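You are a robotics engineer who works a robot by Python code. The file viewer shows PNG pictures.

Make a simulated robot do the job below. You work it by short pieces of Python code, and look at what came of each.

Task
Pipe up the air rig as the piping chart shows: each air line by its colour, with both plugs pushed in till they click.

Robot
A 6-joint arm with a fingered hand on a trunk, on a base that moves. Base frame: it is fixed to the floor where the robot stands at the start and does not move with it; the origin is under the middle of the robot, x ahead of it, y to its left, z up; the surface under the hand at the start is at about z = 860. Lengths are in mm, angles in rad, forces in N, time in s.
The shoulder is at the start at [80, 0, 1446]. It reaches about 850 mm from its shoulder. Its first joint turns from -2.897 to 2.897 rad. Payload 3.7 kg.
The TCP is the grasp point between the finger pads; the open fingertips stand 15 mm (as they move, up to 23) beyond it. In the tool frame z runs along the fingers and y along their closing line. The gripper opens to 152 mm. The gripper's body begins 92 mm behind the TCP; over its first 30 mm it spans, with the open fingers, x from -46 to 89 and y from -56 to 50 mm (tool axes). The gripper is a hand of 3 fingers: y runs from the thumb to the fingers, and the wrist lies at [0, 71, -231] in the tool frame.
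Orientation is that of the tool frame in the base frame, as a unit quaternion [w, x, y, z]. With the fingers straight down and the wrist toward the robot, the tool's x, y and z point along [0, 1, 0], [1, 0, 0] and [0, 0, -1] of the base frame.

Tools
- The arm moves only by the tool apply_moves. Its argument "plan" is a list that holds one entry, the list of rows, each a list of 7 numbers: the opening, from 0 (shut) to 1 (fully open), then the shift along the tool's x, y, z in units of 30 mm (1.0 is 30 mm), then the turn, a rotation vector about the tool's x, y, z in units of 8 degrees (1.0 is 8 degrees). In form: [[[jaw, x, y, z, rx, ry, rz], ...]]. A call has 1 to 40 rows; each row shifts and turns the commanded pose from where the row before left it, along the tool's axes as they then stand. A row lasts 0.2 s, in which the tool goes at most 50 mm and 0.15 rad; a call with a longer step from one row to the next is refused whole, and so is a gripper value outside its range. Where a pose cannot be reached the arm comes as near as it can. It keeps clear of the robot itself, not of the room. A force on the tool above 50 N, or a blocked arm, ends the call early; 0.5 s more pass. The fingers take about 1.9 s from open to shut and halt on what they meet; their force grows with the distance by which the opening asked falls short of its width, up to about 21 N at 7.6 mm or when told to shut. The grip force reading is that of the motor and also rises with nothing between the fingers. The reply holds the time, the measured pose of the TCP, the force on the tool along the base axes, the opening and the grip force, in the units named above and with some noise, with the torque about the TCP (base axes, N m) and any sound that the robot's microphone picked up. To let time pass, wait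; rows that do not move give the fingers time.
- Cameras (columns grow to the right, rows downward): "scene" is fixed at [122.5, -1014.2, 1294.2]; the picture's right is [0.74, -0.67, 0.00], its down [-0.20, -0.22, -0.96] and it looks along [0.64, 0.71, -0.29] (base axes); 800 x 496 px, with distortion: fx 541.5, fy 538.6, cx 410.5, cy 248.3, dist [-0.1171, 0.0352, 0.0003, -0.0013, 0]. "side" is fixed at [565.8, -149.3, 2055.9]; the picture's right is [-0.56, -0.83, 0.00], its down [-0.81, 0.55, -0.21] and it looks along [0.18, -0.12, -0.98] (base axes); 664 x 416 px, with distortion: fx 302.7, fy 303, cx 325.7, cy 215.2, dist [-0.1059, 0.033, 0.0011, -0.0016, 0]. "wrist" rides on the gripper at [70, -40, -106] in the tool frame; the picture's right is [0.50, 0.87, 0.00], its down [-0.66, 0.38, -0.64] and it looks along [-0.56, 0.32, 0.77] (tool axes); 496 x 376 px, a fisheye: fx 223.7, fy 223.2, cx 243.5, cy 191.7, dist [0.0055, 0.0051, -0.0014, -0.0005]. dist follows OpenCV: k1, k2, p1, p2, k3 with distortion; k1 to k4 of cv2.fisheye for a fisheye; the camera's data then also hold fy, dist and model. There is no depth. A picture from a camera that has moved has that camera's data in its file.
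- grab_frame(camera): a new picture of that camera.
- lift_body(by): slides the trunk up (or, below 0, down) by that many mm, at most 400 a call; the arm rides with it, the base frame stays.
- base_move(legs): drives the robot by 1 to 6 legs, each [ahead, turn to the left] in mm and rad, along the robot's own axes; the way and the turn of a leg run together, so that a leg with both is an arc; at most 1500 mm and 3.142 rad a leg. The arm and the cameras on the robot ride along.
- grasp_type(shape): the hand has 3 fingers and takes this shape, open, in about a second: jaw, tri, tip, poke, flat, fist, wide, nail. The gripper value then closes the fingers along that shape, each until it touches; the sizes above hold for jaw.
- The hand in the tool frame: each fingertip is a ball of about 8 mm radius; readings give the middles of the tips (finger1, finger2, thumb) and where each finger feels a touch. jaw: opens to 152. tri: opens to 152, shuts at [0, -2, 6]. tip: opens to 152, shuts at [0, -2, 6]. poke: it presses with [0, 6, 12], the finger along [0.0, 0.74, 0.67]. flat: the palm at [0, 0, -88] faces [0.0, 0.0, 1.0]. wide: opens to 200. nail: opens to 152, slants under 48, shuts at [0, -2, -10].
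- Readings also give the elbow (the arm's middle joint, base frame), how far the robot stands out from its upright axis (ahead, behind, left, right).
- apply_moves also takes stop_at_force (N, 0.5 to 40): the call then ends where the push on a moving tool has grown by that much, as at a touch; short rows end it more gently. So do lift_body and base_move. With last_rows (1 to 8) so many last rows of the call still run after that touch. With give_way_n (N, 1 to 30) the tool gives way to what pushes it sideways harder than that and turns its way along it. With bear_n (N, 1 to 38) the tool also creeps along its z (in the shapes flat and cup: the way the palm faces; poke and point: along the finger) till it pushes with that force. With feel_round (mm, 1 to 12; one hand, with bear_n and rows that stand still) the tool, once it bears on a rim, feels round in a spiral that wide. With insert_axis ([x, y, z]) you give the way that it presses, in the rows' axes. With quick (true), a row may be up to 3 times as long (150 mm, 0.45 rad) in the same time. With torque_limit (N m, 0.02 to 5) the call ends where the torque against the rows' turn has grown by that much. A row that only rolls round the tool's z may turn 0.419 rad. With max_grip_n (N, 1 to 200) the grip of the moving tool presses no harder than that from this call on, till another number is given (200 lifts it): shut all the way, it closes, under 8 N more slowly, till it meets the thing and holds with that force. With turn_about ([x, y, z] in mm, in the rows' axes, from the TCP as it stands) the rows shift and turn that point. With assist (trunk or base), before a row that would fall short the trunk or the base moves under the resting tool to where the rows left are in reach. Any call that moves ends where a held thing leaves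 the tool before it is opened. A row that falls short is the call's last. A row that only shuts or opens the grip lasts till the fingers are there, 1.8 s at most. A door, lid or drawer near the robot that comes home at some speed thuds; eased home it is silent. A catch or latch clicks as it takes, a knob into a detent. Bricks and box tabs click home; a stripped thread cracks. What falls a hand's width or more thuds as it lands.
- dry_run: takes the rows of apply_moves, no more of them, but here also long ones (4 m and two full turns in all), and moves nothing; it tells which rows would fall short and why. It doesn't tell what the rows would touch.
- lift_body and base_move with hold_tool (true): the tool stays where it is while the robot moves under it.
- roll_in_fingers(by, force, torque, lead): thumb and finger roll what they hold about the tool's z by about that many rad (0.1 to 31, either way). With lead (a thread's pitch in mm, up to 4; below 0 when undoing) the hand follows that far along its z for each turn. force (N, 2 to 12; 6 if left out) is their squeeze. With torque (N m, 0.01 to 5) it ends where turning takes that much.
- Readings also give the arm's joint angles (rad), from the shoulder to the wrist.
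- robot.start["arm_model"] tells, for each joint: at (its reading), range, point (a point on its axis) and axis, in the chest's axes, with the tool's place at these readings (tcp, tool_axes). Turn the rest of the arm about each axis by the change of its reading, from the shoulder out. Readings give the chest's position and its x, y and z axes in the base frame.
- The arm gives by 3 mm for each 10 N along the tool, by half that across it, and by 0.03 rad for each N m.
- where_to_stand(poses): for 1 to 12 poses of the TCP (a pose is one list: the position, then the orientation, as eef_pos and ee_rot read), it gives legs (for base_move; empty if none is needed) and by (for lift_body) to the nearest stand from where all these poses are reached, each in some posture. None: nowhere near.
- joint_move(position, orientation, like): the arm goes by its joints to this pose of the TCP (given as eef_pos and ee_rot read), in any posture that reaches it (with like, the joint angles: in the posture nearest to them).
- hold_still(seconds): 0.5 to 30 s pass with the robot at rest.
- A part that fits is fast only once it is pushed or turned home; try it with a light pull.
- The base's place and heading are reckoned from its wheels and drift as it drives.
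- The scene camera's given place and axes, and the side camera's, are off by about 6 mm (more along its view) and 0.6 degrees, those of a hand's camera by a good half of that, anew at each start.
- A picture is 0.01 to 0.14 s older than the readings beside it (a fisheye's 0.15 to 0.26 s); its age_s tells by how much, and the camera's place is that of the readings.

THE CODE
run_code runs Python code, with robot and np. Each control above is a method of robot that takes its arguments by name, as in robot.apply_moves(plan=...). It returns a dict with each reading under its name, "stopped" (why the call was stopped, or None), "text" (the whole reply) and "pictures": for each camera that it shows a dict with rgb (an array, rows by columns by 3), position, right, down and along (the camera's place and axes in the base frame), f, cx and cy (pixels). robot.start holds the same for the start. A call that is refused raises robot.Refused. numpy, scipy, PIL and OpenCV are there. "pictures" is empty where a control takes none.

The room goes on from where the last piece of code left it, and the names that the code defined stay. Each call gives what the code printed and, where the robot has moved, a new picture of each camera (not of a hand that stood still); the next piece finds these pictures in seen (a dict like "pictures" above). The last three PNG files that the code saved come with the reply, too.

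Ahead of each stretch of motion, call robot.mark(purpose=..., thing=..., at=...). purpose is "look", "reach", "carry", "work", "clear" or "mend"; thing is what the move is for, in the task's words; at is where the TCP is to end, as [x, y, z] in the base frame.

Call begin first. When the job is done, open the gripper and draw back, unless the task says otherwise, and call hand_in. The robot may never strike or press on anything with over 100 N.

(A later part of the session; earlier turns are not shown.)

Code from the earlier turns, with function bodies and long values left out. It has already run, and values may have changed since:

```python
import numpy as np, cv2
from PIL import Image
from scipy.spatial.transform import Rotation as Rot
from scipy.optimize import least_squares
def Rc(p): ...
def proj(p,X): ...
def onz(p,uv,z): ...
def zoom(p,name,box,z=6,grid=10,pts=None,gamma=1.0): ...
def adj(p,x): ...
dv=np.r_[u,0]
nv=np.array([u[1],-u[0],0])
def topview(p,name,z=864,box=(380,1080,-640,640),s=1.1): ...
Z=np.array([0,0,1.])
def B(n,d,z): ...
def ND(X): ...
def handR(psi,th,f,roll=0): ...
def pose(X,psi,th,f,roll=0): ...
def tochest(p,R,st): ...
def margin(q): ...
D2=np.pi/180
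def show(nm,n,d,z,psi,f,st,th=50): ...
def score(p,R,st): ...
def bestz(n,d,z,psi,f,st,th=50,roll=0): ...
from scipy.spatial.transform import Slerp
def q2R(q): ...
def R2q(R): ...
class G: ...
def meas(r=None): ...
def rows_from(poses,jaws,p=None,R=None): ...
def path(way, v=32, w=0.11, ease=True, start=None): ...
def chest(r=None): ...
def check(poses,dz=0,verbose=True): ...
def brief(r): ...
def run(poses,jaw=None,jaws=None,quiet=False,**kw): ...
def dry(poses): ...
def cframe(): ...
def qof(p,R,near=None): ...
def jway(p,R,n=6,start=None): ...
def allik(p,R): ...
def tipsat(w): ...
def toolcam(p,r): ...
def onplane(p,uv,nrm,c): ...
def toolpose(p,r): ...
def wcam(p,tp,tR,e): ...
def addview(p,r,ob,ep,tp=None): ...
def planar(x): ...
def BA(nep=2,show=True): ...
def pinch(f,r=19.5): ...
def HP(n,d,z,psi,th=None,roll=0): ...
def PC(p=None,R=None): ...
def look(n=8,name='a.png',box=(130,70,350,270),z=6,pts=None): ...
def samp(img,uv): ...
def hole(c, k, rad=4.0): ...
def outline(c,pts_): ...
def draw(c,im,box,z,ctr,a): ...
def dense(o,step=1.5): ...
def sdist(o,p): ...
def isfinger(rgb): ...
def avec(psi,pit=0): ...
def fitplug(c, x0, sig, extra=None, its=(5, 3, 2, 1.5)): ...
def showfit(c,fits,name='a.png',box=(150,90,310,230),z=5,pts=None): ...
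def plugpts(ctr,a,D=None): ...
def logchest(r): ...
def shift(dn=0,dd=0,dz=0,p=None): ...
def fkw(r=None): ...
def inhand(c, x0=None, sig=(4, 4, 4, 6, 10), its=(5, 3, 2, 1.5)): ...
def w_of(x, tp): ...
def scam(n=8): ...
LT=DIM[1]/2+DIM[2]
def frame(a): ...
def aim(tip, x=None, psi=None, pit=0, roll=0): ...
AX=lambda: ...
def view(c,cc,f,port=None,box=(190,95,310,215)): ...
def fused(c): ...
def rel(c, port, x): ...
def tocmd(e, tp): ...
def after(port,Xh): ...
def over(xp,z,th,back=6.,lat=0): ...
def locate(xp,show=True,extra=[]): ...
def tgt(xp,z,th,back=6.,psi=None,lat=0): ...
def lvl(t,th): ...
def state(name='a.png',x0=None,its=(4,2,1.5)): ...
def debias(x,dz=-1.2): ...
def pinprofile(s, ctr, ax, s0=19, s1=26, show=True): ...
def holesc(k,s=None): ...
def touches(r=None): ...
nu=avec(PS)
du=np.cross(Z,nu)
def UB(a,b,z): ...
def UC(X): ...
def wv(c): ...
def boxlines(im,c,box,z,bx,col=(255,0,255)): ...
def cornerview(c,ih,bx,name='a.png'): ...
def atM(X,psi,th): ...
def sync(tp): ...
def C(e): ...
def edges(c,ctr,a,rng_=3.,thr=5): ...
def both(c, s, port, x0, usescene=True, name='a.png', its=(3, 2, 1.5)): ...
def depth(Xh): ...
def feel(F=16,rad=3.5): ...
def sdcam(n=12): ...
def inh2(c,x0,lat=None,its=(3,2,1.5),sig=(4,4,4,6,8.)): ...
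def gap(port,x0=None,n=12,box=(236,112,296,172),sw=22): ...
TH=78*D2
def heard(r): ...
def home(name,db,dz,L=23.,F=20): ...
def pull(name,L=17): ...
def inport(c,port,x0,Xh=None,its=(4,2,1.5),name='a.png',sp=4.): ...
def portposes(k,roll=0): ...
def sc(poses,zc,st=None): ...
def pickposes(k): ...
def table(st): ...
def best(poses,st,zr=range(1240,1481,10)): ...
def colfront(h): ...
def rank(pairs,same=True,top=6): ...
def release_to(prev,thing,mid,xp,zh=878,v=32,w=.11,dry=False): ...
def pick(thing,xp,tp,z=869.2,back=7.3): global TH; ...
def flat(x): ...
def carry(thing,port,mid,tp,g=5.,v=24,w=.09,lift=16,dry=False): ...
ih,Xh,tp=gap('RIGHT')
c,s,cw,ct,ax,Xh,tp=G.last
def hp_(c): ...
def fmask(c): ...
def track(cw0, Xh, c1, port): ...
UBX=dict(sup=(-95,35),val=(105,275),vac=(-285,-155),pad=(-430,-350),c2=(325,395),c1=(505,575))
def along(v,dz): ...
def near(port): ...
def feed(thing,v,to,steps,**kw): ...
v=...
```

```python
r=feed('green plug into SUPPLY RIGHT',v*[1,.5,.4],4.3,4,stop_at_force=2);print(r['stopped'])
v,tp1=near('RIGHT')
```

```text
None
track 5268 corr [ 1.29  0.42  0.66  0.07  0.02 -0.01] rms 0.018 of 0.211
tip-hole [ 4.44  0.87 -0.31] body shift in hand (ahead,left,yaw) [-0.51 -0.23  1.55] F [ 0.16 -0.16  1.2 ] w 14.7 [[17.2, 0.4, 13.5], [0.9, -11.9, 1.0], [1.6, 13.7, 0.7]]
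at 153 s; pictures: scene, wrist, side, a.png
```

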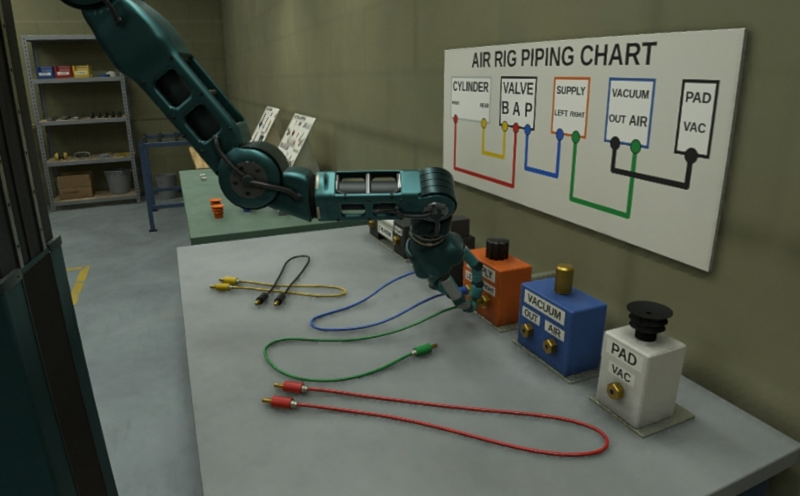

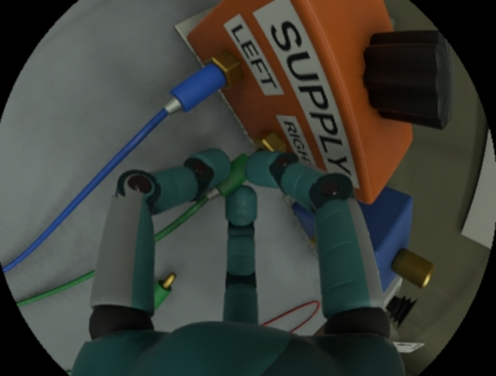

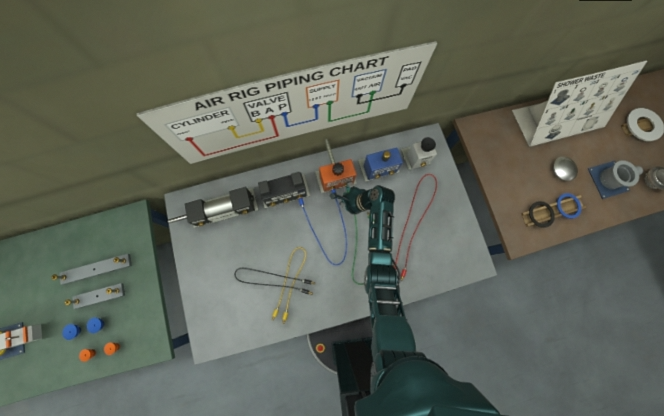

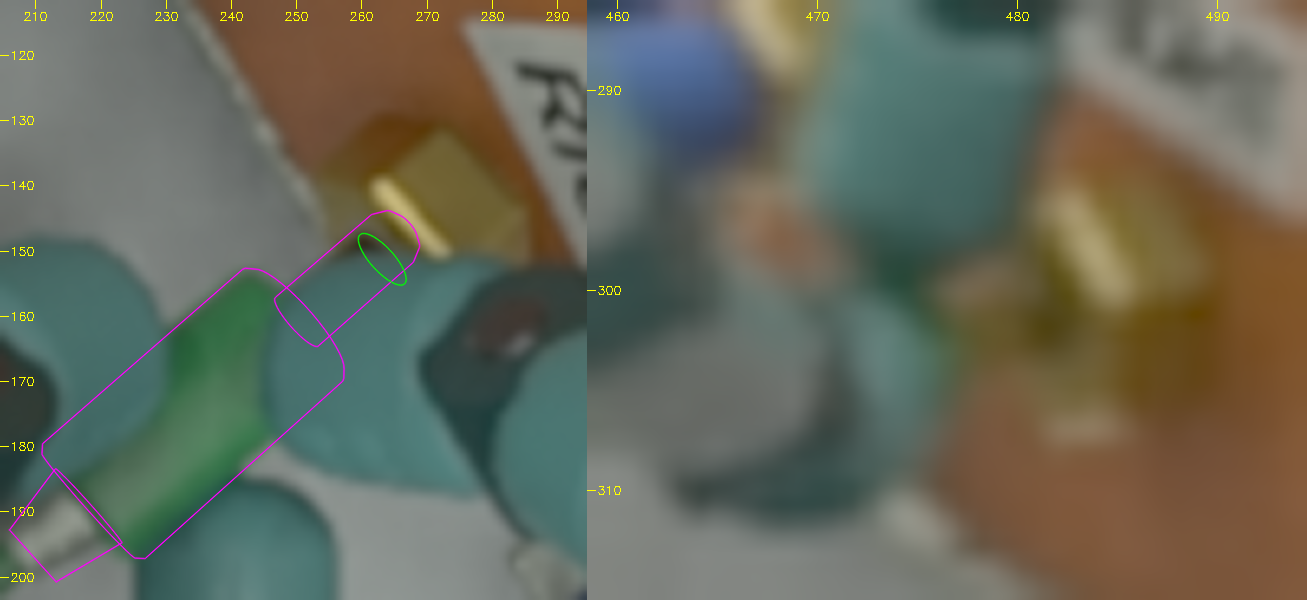

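```python
def regrip(thing,port,tp1,dep=3.3,drop=2.8):
    global TH
    Xh=G.ref[1];P0=Xh-AX()*(LT-dep+4.5)-Z*drop;n0,d0,z0=ND(P0);sync(tp1)
    seq=[(41,n0-1.5,z0+2.5,27),(47,n0-1,z0-1.5,27),(53,n0-.5,z0-4.2,26),(59,n0,z0-6,24),(65,n0,z0-7,22),(71,n0-.3,z0-7.7,21),(76,n0-.6,z0-8,19),(78,n0-.7,z0-8,0)]
    sl=Slerp([0,1],Rot.from_matrix([G.offR,np.eye(3)]))
    P=[(G.p,G.R)]+[C(HP(n,d0,z,G.psi/D2,th)) for th,n,z,w in seq];J=[25/152]+[w/152 for *_,w in seq]
    P+=[P[-1]]*3;J+=[0]*3;check(P)
    robot.mark(purpose='reach',thing=thing,at=list(map(float,P[-1][0]-G.off)))
    r=run(P,jaws=J,max_grip_n=5,quiet=True);TH=78*D2
    print('stop',r['stopped'],heard(r),'F',ND(np.array(r['force'])),'w',r['grip_width'],r['grip_force'],[lvl(t,78).round(1).tolist() for t in r['fingertips']])
    c=look(12,name=None);tp=fused(c);cw=wcam(c['raw'],*tp,G.we)
    y,tp=inport(c,port,np.r_[ND(Xh-AX()*(LT-dep)-Z*1.5),0,3],Xh);print('ref-hole',UC(PC(*tp))-UC(Xh));return y,tp
y,tp=regrip('deep grip on the green plug in SUPPLY RIGHT','RIGHT',tp1)
```

```text
rows 12 min margin 0.38 min elbow z 1121.0 max dq 0.18 end [   0.33    0.23    0.93    1.22   -1.05   -0.49    0.9  1121.37]
stop None [] F [-0.69  0.51 -0.9 ] w 0.0 5.1 [[5.1, -0.5, 17.4], [1.5, -8.0, 4.5], [3.3, 6.6, 5.4]]
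plug [ 889.28 -146.73  902.84    1.66    2.45] centre-hole [-30.11  -1.04  -1.3 ] depth -0.1
ref-hole [-34.58   0.52 -11.7 ]
at 156 s; pictures: scene, wrist, side, a.png
```

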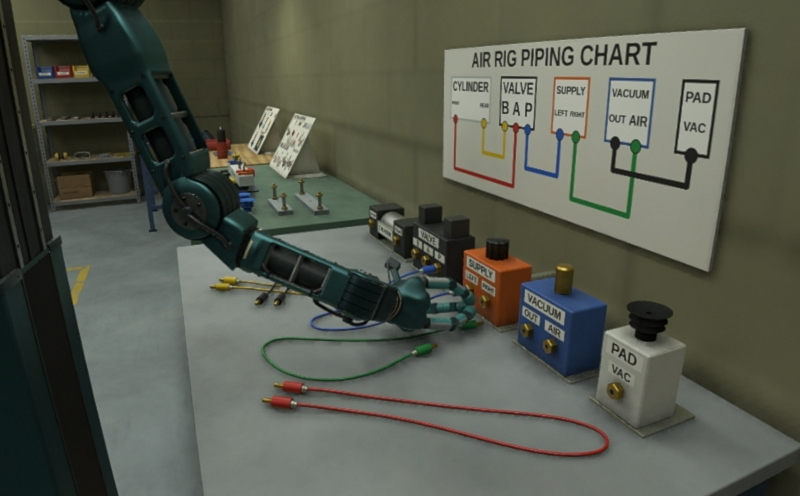

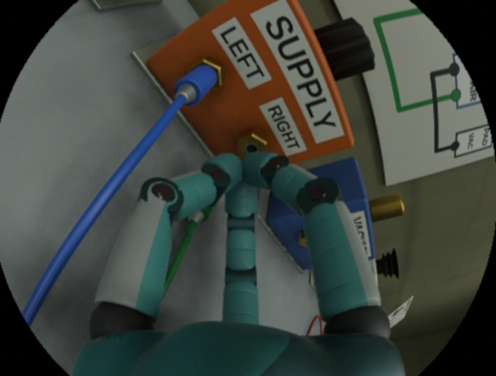

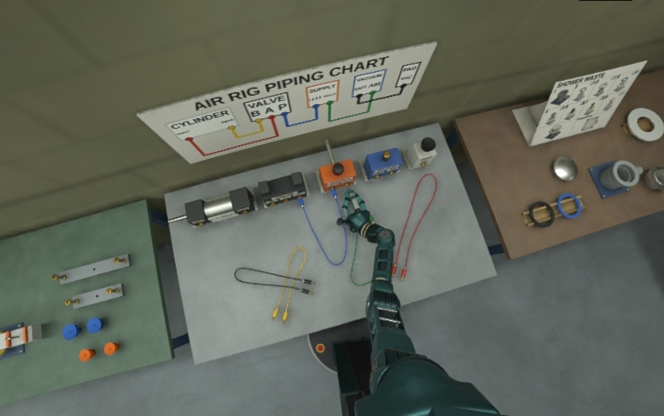

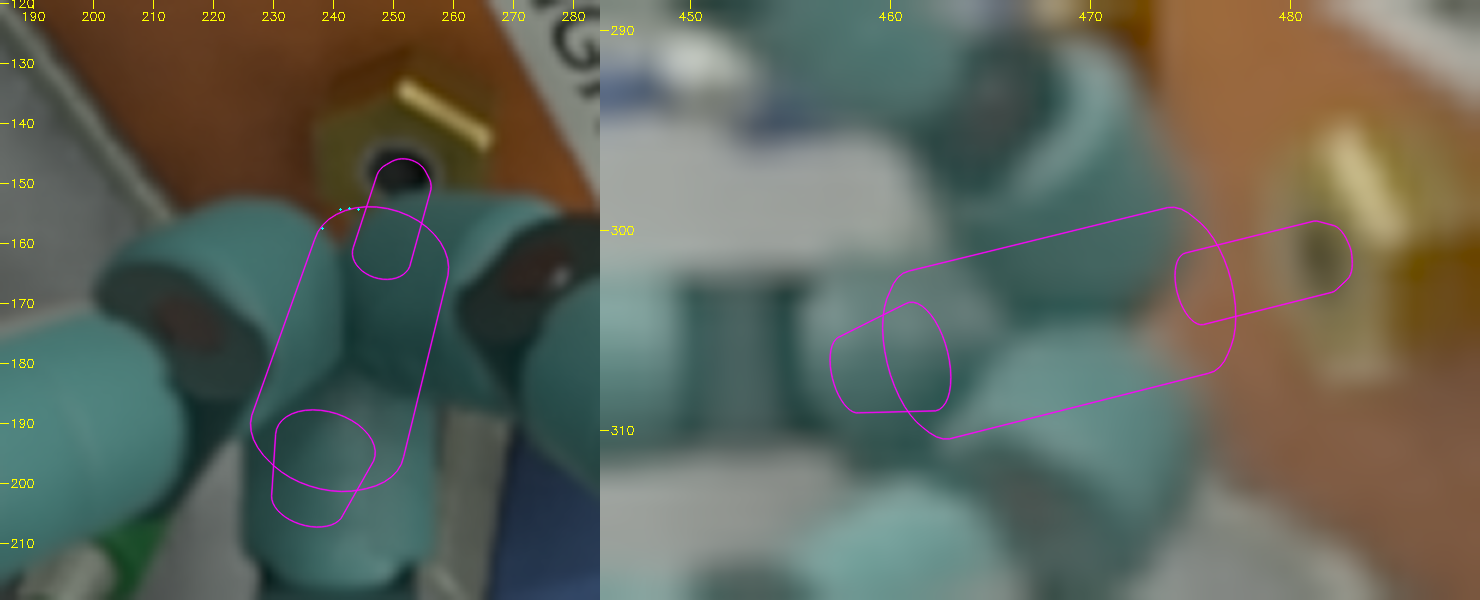

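```python
import linecache
fn=run.__code__.co_filename;print(fn,pick.__code__.co_filename)
ks=[k for k in linecache.cache if k[:4]==fn[:4]];print(len(ks))
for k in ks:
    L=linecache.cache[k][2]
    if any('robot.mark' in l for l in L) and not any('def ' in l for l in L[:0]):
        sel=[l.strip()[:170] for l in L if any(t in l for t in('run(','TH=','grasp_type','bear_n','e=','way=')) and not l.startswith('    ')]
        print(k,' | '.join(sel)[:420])
```

```text
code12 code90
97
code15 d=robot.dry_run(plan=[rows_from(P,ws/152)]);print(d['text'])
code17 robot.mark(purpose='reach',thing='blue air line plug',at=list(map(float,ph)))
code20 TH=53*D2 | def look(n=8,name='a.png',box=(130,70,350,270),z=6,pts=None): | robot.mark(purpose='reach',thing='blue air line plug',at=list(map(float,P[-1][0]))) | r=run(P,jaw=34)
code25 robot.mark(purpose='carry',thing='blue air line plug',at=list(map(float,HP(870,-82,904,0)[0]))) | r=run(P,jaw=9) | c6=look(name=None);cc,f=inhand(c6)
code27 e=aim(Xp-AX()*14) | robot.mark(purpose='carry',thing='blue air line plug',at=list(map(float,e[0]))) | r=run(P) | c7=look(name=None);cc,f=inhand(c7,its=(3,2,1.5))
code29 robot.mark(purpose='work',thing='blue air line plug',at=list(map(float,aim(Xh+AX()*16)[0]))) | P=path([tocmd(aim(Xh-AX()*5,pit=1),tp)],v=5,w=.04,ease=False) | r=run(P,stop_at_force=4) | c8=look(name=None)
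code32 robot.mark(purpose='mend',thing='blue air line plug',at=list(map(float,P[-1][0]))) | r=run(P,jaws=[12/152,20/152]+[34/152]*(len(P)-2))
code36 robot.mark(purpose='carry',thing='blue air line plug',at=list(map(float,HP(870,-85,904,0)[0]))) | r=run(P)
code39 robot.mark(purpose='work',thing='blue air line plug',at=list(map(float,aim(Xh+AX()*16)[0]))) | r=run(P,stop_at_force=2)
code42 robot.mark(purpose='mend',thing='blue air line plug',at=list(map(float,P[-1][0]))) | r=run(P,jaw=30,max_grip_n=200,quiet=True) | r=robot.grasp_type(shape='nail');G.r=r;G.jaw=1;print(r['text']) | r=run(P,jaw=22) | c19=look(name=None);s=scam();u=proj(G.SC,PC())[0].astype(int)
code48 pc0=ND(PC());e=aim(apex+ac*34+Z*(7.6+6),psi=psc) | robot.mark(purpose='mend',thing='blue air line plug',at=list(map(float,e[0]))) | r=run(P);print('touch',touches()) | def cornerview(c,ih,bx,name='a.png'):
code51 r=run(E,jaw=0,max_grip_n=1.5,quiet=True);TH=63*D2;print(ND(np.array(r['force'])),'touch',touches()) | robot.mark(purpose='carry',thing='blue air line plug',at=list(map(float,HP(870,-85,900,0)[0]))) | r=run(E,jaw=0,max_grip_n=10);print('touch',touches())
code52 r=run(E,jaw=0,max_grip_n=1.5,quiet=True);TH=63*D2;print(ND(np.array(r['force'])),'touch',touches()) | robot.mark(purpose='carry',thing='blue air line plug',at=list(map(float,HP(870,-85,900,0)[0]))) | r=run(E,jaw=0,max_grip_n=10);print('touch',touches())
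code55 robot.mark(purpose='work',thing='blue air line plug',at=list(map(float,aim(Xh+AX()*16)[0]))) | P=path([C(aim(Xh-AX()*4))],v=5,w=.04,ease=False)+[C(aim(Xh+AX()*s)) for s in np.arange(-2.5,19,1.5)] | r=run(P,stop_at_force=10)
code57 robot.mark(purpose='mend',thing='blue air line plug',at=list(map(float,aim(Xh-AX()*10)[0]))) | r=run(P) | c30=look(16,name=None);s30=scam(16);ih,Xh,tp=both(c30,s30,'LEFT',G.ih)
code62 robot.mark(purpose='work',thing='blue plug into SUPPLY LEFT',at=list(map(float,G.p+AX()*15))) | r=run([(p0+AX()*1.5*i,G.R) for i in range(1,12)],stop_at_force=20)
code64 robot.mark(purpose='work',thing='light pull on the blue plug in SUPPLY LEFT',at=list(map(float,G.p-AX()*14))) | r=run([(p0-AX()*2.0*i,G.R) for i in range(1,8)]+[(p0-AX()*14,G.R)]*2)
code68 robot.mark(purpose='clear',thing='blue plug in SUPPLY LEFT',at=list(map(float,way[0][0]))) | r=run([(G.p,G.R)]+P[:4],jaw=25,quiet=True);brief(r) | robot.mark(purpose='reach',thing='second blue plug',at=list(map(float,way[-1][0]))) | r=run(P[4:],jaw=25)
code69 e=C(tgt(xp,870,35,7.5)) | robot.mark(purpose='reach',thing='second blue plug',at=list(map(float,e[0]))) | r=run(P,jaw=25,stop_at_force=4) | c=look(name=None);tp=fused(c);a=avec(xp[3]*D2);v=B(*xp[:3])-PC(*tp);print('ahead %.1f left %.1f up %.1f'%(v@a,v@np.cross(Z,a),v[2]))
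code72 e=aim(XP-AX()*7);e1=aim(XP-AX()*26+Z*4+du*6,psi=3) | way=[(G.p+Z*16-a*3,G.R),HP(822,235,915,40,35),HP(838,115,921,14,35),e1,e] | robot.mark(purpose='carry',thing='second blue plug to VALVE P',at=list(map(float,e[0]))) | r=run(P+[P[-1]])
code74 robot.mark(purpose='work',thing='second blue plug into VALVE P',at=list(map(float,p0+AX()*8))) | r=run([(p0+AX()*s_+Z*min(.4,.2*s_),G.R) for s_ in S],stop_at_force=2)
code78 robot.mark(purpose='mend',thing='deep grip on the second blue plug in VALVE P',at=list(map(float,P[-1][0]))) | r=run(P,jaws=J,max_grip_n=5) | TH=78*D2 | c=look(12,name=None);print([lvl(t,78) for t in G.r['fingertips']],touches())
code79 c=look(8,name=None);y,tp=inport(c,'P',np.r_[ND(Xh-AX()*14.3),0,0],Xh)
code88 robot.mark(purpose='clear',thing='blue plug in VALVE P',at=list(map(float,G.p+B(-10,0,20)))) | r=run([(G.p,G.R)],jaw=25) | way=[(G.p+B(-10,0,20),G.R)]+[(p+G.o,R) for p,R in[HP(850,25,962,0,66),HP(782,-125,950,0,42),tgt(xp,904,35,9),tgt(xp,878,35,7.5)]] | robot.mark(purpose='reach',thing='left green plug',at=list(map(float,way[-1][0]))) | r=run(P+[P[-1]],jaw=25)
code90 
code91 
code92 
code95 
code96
at 156 s; pictures: none, as the robot has not moved
```

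```python
for i in(20,21,22,23,24,25,32,33,34,35,36,43,44,45,46,47):
    L=linecache.getlines('code%d'%i)
    out=[];skip=False
    for l in L:
        if l.startswith('def '):skip=True;continue
        if skip and l.startswith(' '):continue
        skip=False
        if any(t in l for t in('run(','TH=','grasp_type','bear_n','tgt(','HP(','shift(')):out.append(l.strip()[:230])
    print(i,'\n   '.join(out))
```

```text
20 TH=53*D2
   P=path([HP(764.5,228.5,900,-21),HP(765.7,227.8,882,-21)],v=14);check(P)
   r=run(P,jaw=34)
21 
22 
23 P=[shift(.5,1.2,-2),shift(1,2.3,-5),shift(1,2.3,-7)]+[shift(1,2.3,-7-k) for k in range(1,10)]
   r=run(P,stop_at_force=2.5)
24 r=run(P,jaws=[24/152]+[14/152]*4)
25 robot.mark(purpose='carry',thing='blue air line plug',at=list(map(float,HP(870,-82,904,0)[0])))
   r=run(P,jaw=9)
32 P=path([shift(-10,-2,-1),over(xp,884,42,8)],v=12,w=.06);check(P)
   r=run(P,jaws=[12/152,20/152]+[34/152]*(len(P)-2))
33 E=[tocmd(tgt(xp,z,42,b,-38),tp) for z,b in((881,8.5),(876,7.5),(873,7.2),(871.3,7),(870.5,7),(869.5,7),(868.3,7),(867.7,7),(867.7,7),(867.7,7))]
   r=run(E,jaws=[34/152]*5+[29/152,22/152,17/152,17/152,17/152])
34 E=path([HP(pc0[0]-6,pc0[1]+4,pc0[2]+4.5,-37,42),HP(pc0[0]-32,pc0[1]+9,pc0[2]+4.5,-20,42)],v=12,w=.08)
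   E+=path([HP(pc0[0]-33,pc0[1]+9.4,pc0[2]+10,-20,35)],v=5,w=.05,start=E[-1])
   r=run(E,jaws=[17/152]*n1+[34/152]*(len(E)-n1))
35 TH=35*D2
   E=[tocmd(tgt(xp,z,35,b),tp) for z,b in((874,8.5),(871.2,7.3),(869.8,7),(869.6,7))]
   r=run(E,jaws=[28/152,24/152,24/152,24/152],quiet=True);print(r['force'],r['grip_width'],[l for l in r['text'].split('\n') if 'touch' in l])
   E=[shift(0,0,-.4),shift(0,0,-.8),shift(0,0,-.8),shift(0,0,-.8)]
   r=run(E,jaw=0,max_grip_n=4)
36 robot.mark(purpose='carry',thing='blue air line plug',at=list(map(float,HP(870,-85,904,0)[0])))
   pc0=ND(PC());P=path([HP(pc0[0]-1,pc0[1],pc0[2]+12,-19),HP(pc0[0]-4,pc0[1]-1,pc0[2]+34,-10)],v=12,w=.06)
   r=run(P)
43 P=path([HP(828,-58,914,-30)],v=22)
   r=run(P,jaw=40,quiet=True)
   r=robot.grasp_type(shape='jaw');G.r=r;G.jaw=1
   TH=38*D2
   P=[(G.p,G.R)]*4+path([tgt(xp,900,38,36),tgt(xp,877,38,21.5)],v=12,w=.06);check(P)
   r=run(P,jaw=26)
44 E=[tocmd(tgt(xp,z,38,b),tp) for z,b in((874,22.5),(871,22.6),(869.3,22.6),(868.6,22.5))]
   r=run(E,jaws=[20/152,14/152,14/152,14/152],quiet=True);print(r['force'],r['grip_width'],r['grip_force'],[l for l in r['text'].split('\n') if 'touch' in l])
   E=[shift(0,0,-.5),shift(0,0,-1),shift(0,0,-1),shift(0,0,-1)]
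   r=run(E,jaw=0,max_grip_n=5)
45 
46 
47 TH=35*D2
   E=[tocmd(tgt(xp,z,35,b),tq) for z,b in((872,23),(873,23),(873,18),(873,12),(872,8),(870.6,7.5),(870.4,7.5))]
   r=run(E,jaws=[25/152]*len(E),quiet=True);print(r['force'],touches(),ND(PC(*fkw())))
   E=[shift(0,0,-.6),shift(0,0,-1.2),shift(0,0,-1.2),shift(0,0,-1.2)]
   r=run(E,jaw=0,max_grip_n=4);print('touch',touches())
at 156 s; pictures: none, as the robot has not moved
```

```python
s=scam(12);c=look(12,name=None);tp=fused(c);cw=wcam(c['raw'],*tp,G.we)
print('tip',ND(onz(s,np.array([484,323.]),867)),'ferrule w',ND(onz(cw,np.array([198,215.]),867)))
a=zoom(s,None,(430,295,510,345),12,gamma=.6);b=zoom(cw,None,(150,180,250,300),5,gamma=.6)
Image.fromarray(np.hstack([a,b])).save('a.png')
```

```text
tip [ 915.44 -160.58  867.  ] ferrule w [ 871.24 -152.59  867.  ]
at 156 s; pictures: a.png
```

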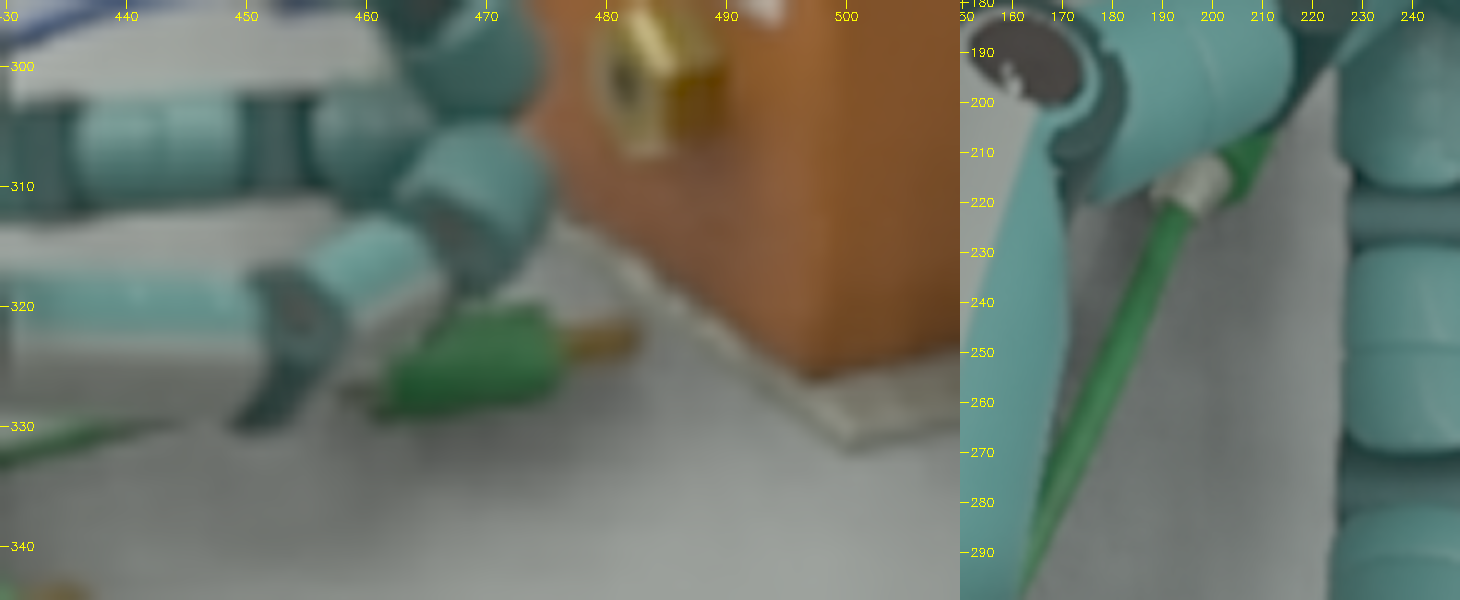

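```python
f=fitplug(s,[884,-155,G.zp,-6,0],np.array([5,5,.05,6,.05]),its=(2,1.5,1.));print(f[0],f[2]);xp=f[0]
print('ferrule',ND(B(*xp[:3])-avec(xp[3]*D2)*18))
# thumb outline from the hover picture with the fingers open to 25
cp=G.ref[0]
a=showfit(s,[f],None,(440,300,500,345),12)
c25=G.cal_seated[0];b=zoom(G.bench[0],None,(90,135,250,255),4.5,gamma=.6)
Image.fromarray(np.hstack([a,b])).save('a.png')
ct=wcam(cw['raw'],np.zeros(3),np.eye(3),G.we)
```

```text
[ 884.1  -154.57  866.93   -6.71   -0.  ] [0.71 0.65 0.05 2.26 0.05]
ferrule [ 866.22 -152.47  866.93]
Traceback (most recent call last):
  File "code99", line 8, in <module>
    ct=wcam(cw['raw'],np.zeros(3),np.eye(3),G.we)
            ~~^^^^^^^
KeyError: 'raw'
at 156 s; pictures: a.png
```

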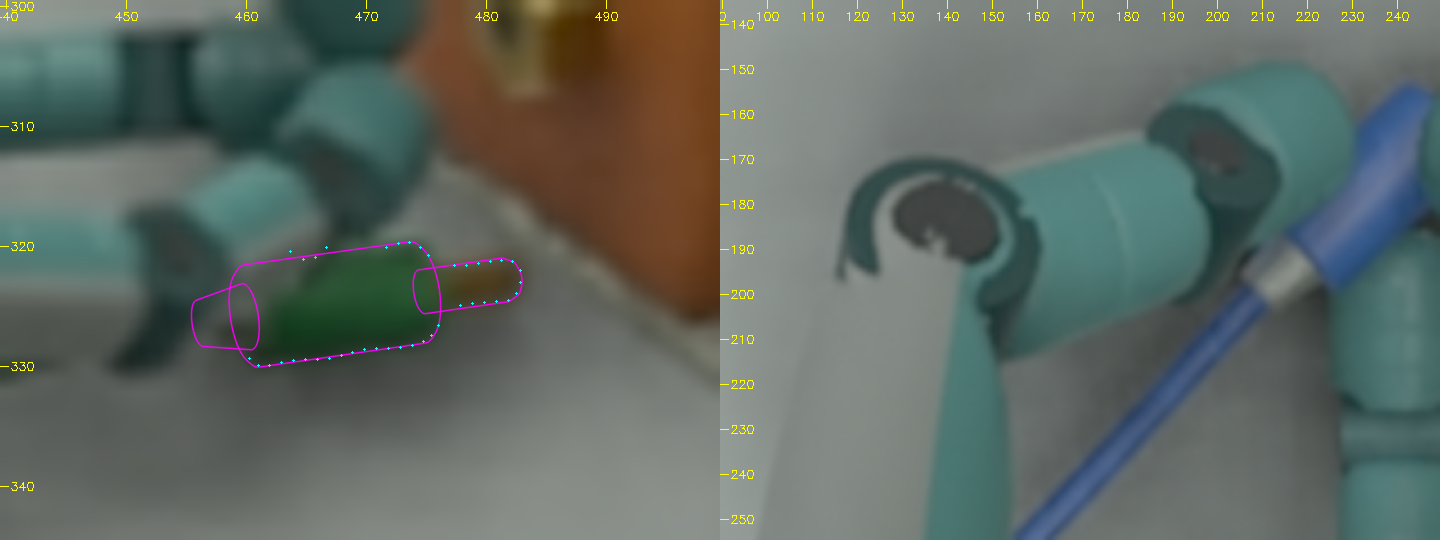

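```python
sync(tp);TH=58*D2
way=[C(tgt(xp,890,68,8)),C(tgt(xp,877,58,6.5))]
P=path(way,v=8,w=.08);check(P)
robot.mark(purpose='mend',thing='fallen green plug',at=list(map(float,way[-1][0]-G.off)))
r=run(P+[P[-1]],jaw=25,stop_at_force=5)
xp,tp,cw=locate(xp)
```

```text
rows 8 min margin 0.86 min elbow z 1114.0 max dq 0.14 end [   0.26    0.22    1.17    0.83   -1.15    0.18    0.86 1120.33]
t 158.7 stop None ND [ 878.18 -155.25  889.4 ] err [ 2.97  0.54 -0.37] 0.009 F [ 0.63  0.31 -0.4 ] w 24.6 0.0 tips [[17.6, 9.8, 6.0], [-17.7, 11.7, 5.2], [-0.1, -20.3, 6.2]] q [0.255, 0.241, 0.0, 1.15, 0.831, -1.136, 0.182] chest z 1445.2
   > joints allow a turn about the tool's z of: [1.92, -3.84]
plug [ 885.53 -154.04  866.93   -5.89   -0.  ] inliers 65 from pinch: ahead 6.8 left 2.1 up -11.0
at 159 s; pictures: scene, wrist, side, a.png
```

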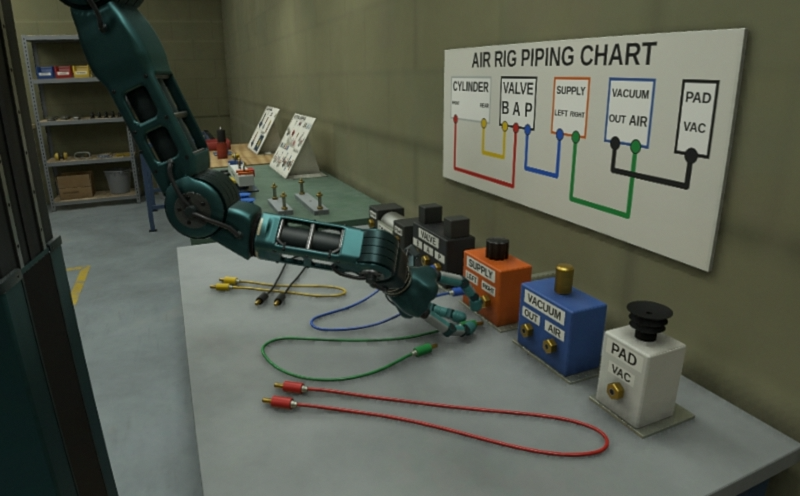

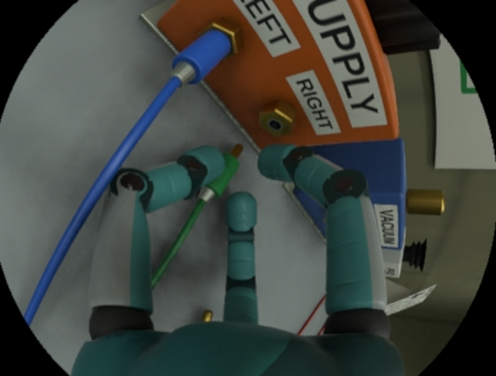

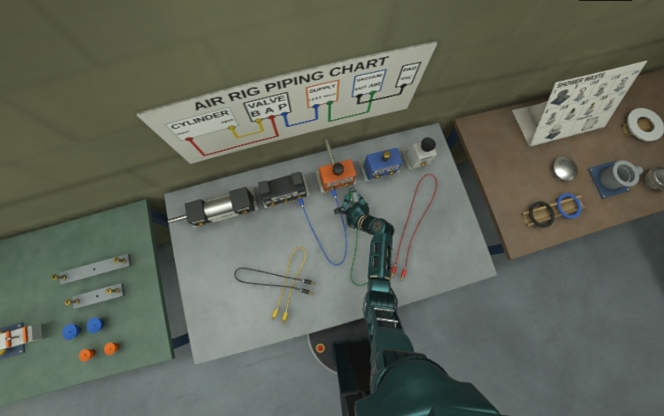

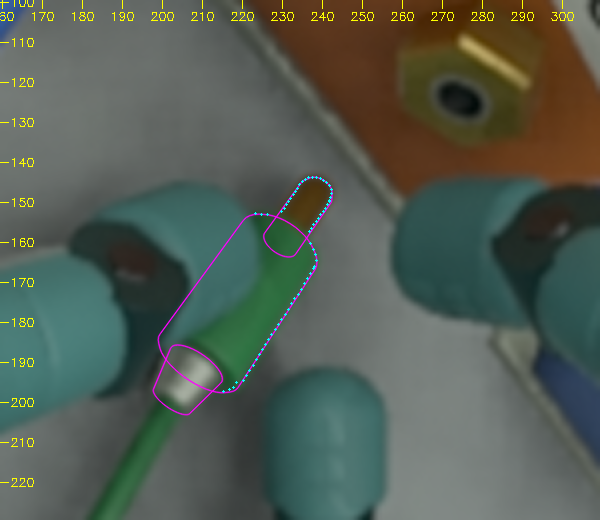

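```python
sync(tp)
zz=[875.5,873,871,869.8,868.8,868,867.2,866.4,865.6,864.8]
P=[C(tgt(xp,z,58,6.,lat=1.07)) for z in zz]
robot.mark(purpose='mend',thing='fallen green plug',at=list(map(float,tgt(xp,867,58,6.,lat=1.07)[0])))
r=run(P,jaws=[25/152]*2+[21.7/152]*8,stop_at_force=2.5)
print('ref',ND(PC(*fkw())),ND(PC(*meas())),touches(),[lvl(t,58).round(1).tolist() for t in r['fingertips']])
xq,tp,cw=locate(xp)
f=fitplug(cw,xq,np.array([8,8,8,5,.05]),its=(2,1.5));a=avec(f[0][3]*D2);v=B(*f[0][:3])-PC(*tp);print(f[0],f[2],'ahead %.1f left %.1f up %.1f'%(v@a,v@np.cross(Z,a),v[2]))
s=scam();zoom(s,'b.png',(420,295,500,350),12,gamma=.6);
```

```text
t 161.0 stop stopped in row 9: the force on the tool changed by as much as was asked; the commanded pose now lies on the row's line, as far along as the tool got ND [ 879.17 -152.19  880.  ] err [2.81 0.51 3.38] 0.007 F [-0.09 -0.03  1.  ] w 21.5 1.1 tips [[12.3, 9.0, 4.4], [-15.7, 9.0, 4.5], [0.5, -18.5, 5.7]] q [0.251, 0.257, 0.0, 1.089, 0.85, -1.115, 0.134] chest z 1445.2
   > touch: [-, [-11.9, 2.5, 5.8], [-4.3, -16.0, 11.1]]
   > joints allow a turn about the tool's z of: [1.92, -3.665]
   > stopped in row 9: the force on the tool changed by as much as was asked; the commanded pose now lies on the row's line, as far along as the tool got
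ref [ 880.21 -151.57  869.37] [ 879.12 -152.15  868.55] [None, array([ 0.2 , -8.12,  0.69]), array([ 3.28, 11.71, -4.38])] [[11.8, -1.6, 22.0], [-0.9, -15.6, 1.3], [0.2, 16.3, 0.9]]
plug [ 886.09 -153.08  866.93   -4.38   -0.  ] inliers 63 from pinch: ahead 6.8 left -1.1 up -1.8
[ 886.68 -153.53  866.18   -4.63   -0.  ] [0.85 0.88 1.03 0.5  0.05] ahead 7.4 left -1.5 up -2.5
at 161 s; pictures: scene, wrist, side, a.png, b.png
```

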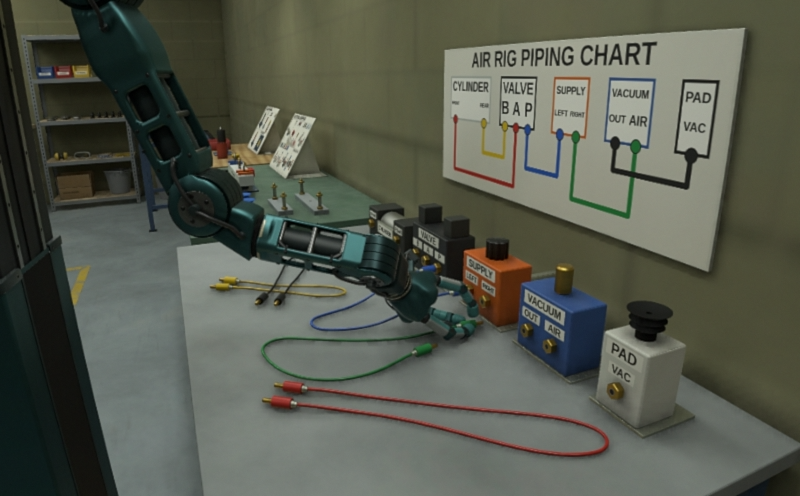

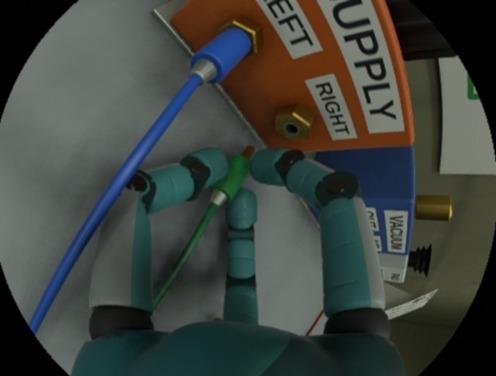

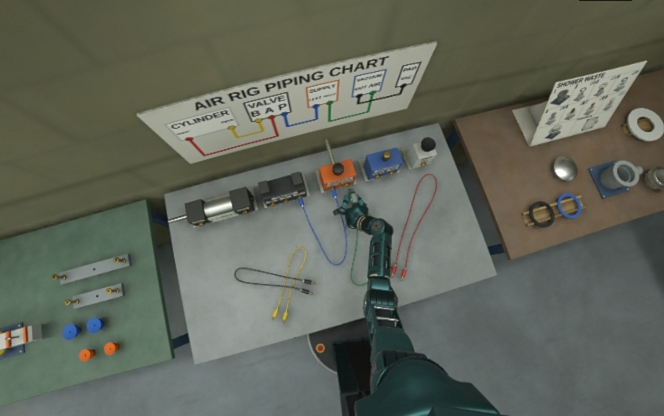

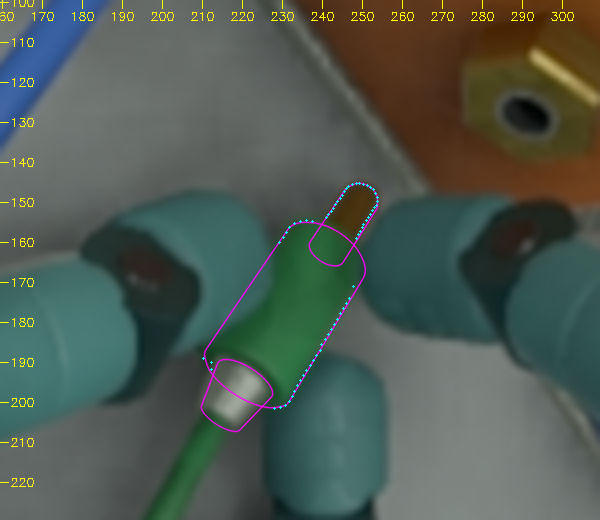

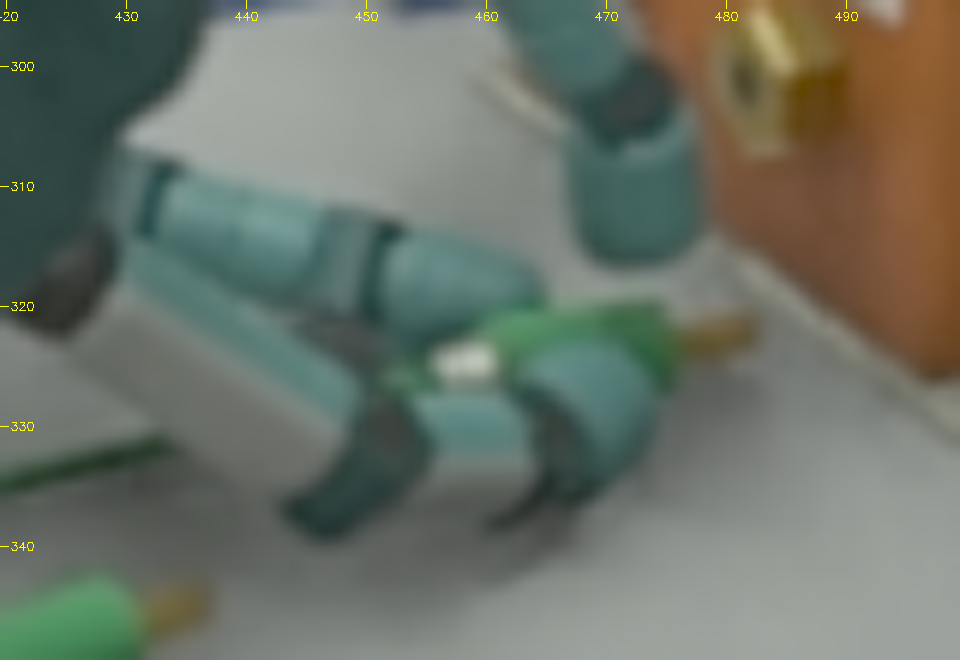

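```python
sync(tp);xq[3]=-4.5
E=[C(tgt(xq,z,th,6.,lat=1.07)) for z,th in((868,56),(867,54),(866.2,54),(865.6,54))];E+=[E[-1]]*4
r=run(E,jaws=[21.7/152]*2+[0]*6,max_grip_n=10);TH=54*D2
def held(x0=None,name='a.png',its=(4,2,1.5)):
    c=look(12,name=None);tp=fused(c);cc,f,tips_=inh2(c,G.ih if x0 is None else x0,its=its);ct,ax=w_of(f[0],tp)
    print('ref',ND(PC(*tp)),'in hand',f[0],'+-',f[2],'-> axis z %.2f pitch %.1f'%(ct[2],np.degrees(np.arcsin(ax[2]))),'tips',tips_.round(1).tolist(),'touch',[None if t is None else t.round(1).tolist() for t in touches()])
    s=scam();u=proj(G.SC,PC())[0].astype(int);b=np.array([u[0]-35,u[1]-30,u[0]+35,u[1]+22]);im=zoom(s,None,b,10,gamma=.6);draw(s,im,b,10,ct,ax)
    Image.fromarray(np.hstack([showfit(cc,[f],None,(175,110,305,214),5),im])).save(name);return f[0],tp
ih,tp=held([6,-1,-.7,0,0])
```

```text
t 163.2 stop None ND [ 882.02 -151.56  878.4 ] err [1.25 0.77 1.57] 0.007 F [-0.35 -0.22  5.5 ] w 19.1 9.8 tips [[4.6, 3.4, 1.3], [-12.9, 8.0, 5.4], [0.0, -15.7, 4.3]] q [0.246, 0.298, 0.0, 1.07, 0.792, -1.182, 0.194] chest z 1446.4
   > mean force: [-0.29, 0.27, 4.71]
   > touch: [[1.8, 0.2, 9.4], [-11.0, 2.6, 4.5], [-2.7, -12.1, 6.6]]
   > joints allow a turn about the tool's z of: [2.094, -3.665]
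ref [ 881.43 -151.55  867.08] in hand [ 7.07 -0.99 -0.93 -0.03 -1.71] +- [0.44 0.27 0.43 0.67 1.02] -> axis z 866.17 pitch -1.5 tips [[5.3, -0.6, 15.2], [1.0, -13.4, 2.4], [-0.3, 13.6, 2.5]] touch [[9.5, 0.7, 7.2], [-0.3, -7.8, 2.1], [1.3, 9.1, 0.7]]
at 163 s; pictures: scene, wrist, side, a.png
```

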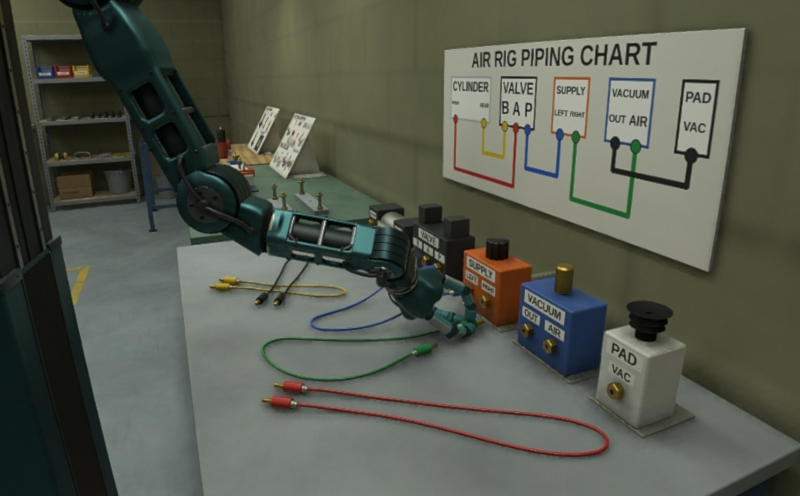

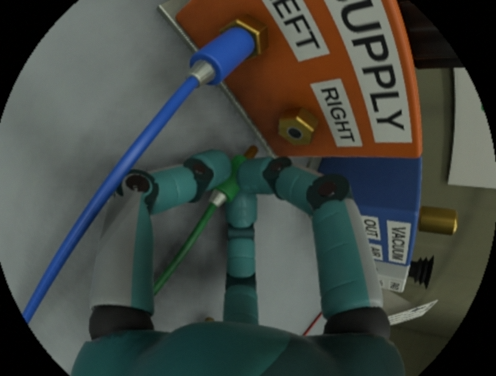

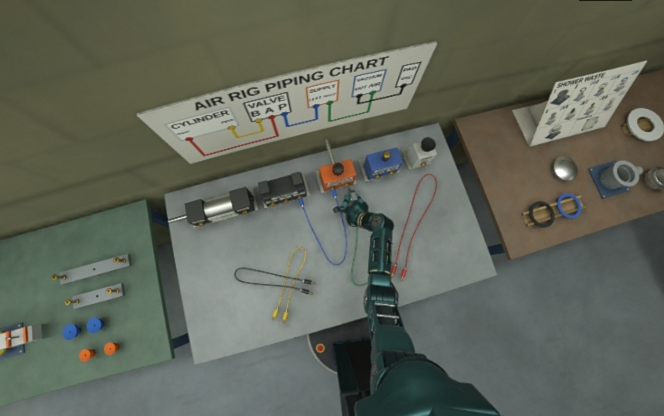

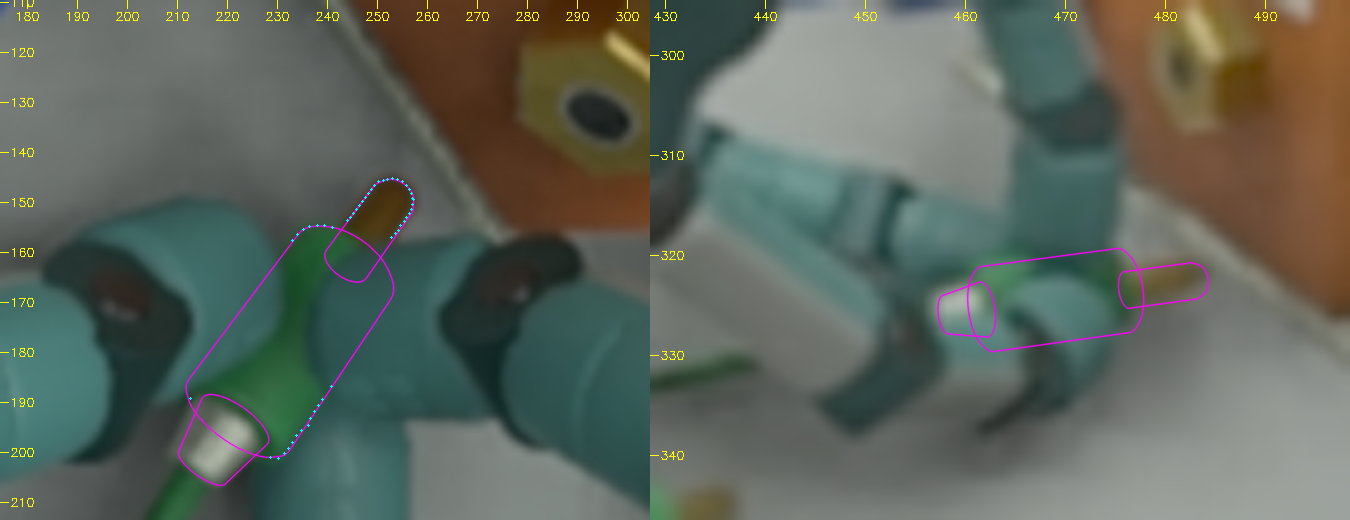

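```python
G.ih=ih
robot.mark(purpose='carry',thing='green plug to SUPPLY RIGHT',at=list(map(float,G.p+B(-5,2,12))))
P=[shift(-.5,0,3),shift(-2,.7,7),shift(-4,1.5,10.5),shift(-5,2,12)];P+=[P[-1]]*3
r=run(P,jaw=0,max_grip_n=200)
ih,tp=held()
```

```text
t 164.7 stop None ND [ 876.8  -150.76  887.1 ] err [ 1.04 -0.43 -1.73] 0.008 F [-0.86 -0.6   0.1 ] w 17.0 14.8 tips [[-1.4, -0.7, -2.8], [-10.8, 6.4, 3.9], [0.4, -13.1, 4.4]] q [0.246, 0.269, 0.0, 1.152, 0.775, -1.22, 0.236] chest z 1446.6
   > mean force: [0.08, 0.5, -0.21]
   > touch: [-, [-8.9, 1.5, 7.7], [-3.3, -8.6, 5.6]]
   > joints allow a turn about the tool's z of: [2.094, -3.84]
ref [ 876.37 -150.24  876.09] in hand [ 5.17 -0.53  1.96  3.29  4.09] +- [0.78 0.28 1.44 1.32 3.51] -> axis z 878.05 pitch 4.1 tips [[-2.3, -0.1, 11.8], [0.4, -10.9, 4.1], [0.8, 11.5, 3.8]] touch [None, [3.0, -5.7, 1.3], [1.2, 5.8, 2.3]]
at 165 s; pictures: scene, wrist, side, a.png
```

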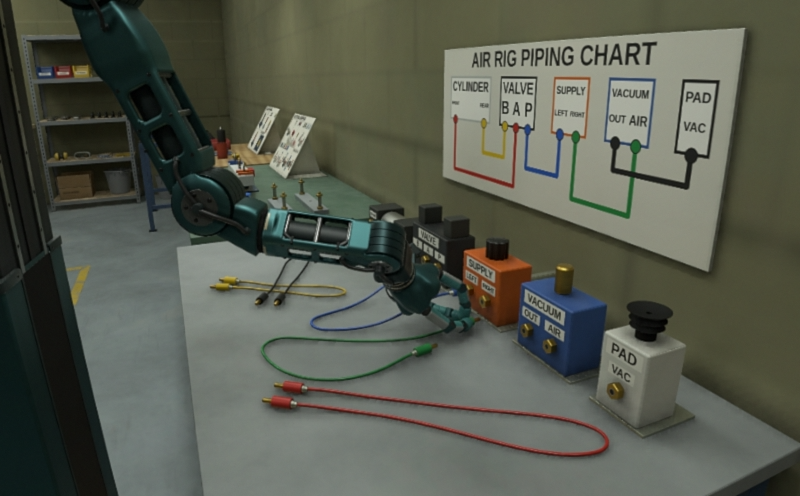

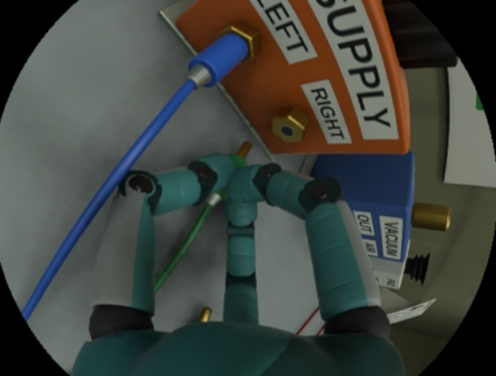

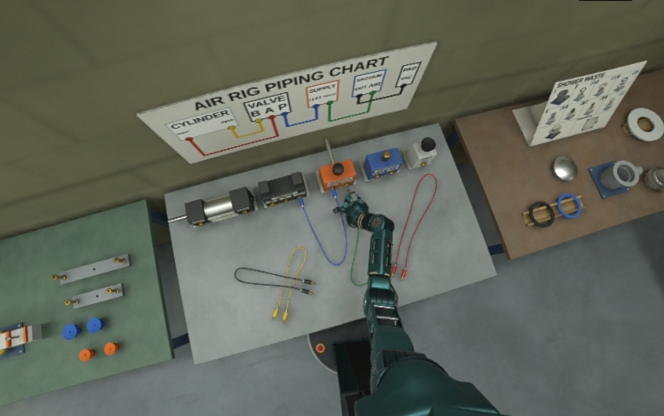

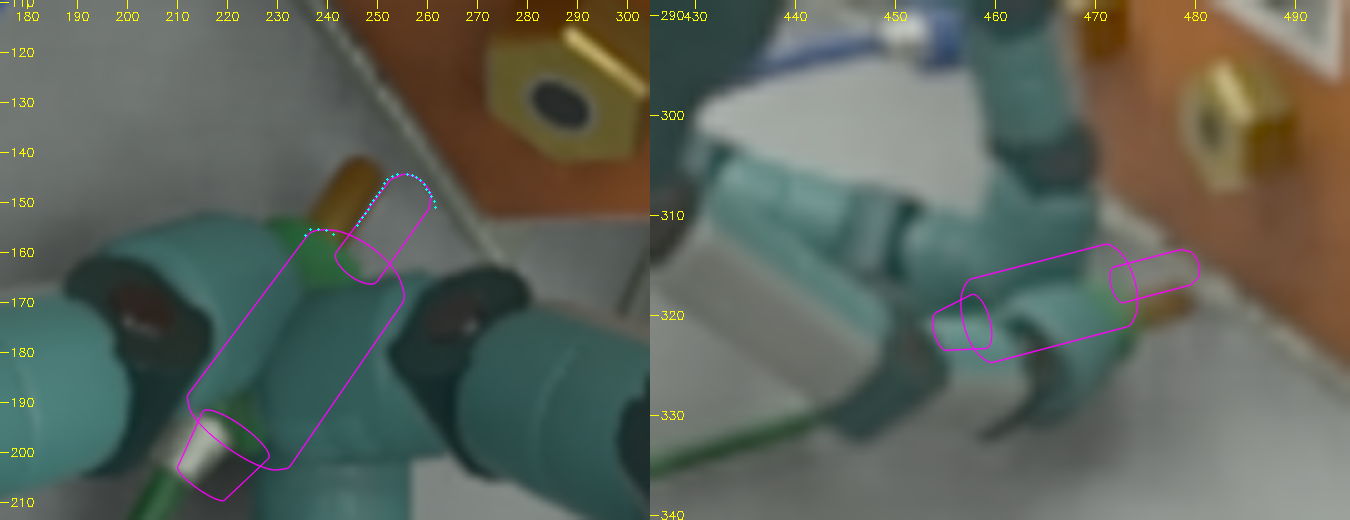

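```python
ih,tp=held([6,-1,-4.5,0,-3],its=(4,3,2,1.5));ct,ax=w_of(ih,tp);print(ND(ct),np.degrees(np.arctan2(ax@dv,ax@nv)))
```

```text
ref [ 876.37 -150.24  876.09] in hand [ 6.79  0.1  -5.86  7.48  2.91] +- [0.41 0.24 0.48 0.8  1.28] -> axis z 870.23 pitch 2.9 tips [[-2.3, -0.1, 11.8], [0.4, -10.9, 4.1], [0.8, 11.5, 3.8]] touch [None, [3.0, -5.7, 1.3], [1.2, 5.8, 2.3]]
[ 883.15 -150.71  870.23] 3.084184960877748
at 165 s; pictures: a.png
```

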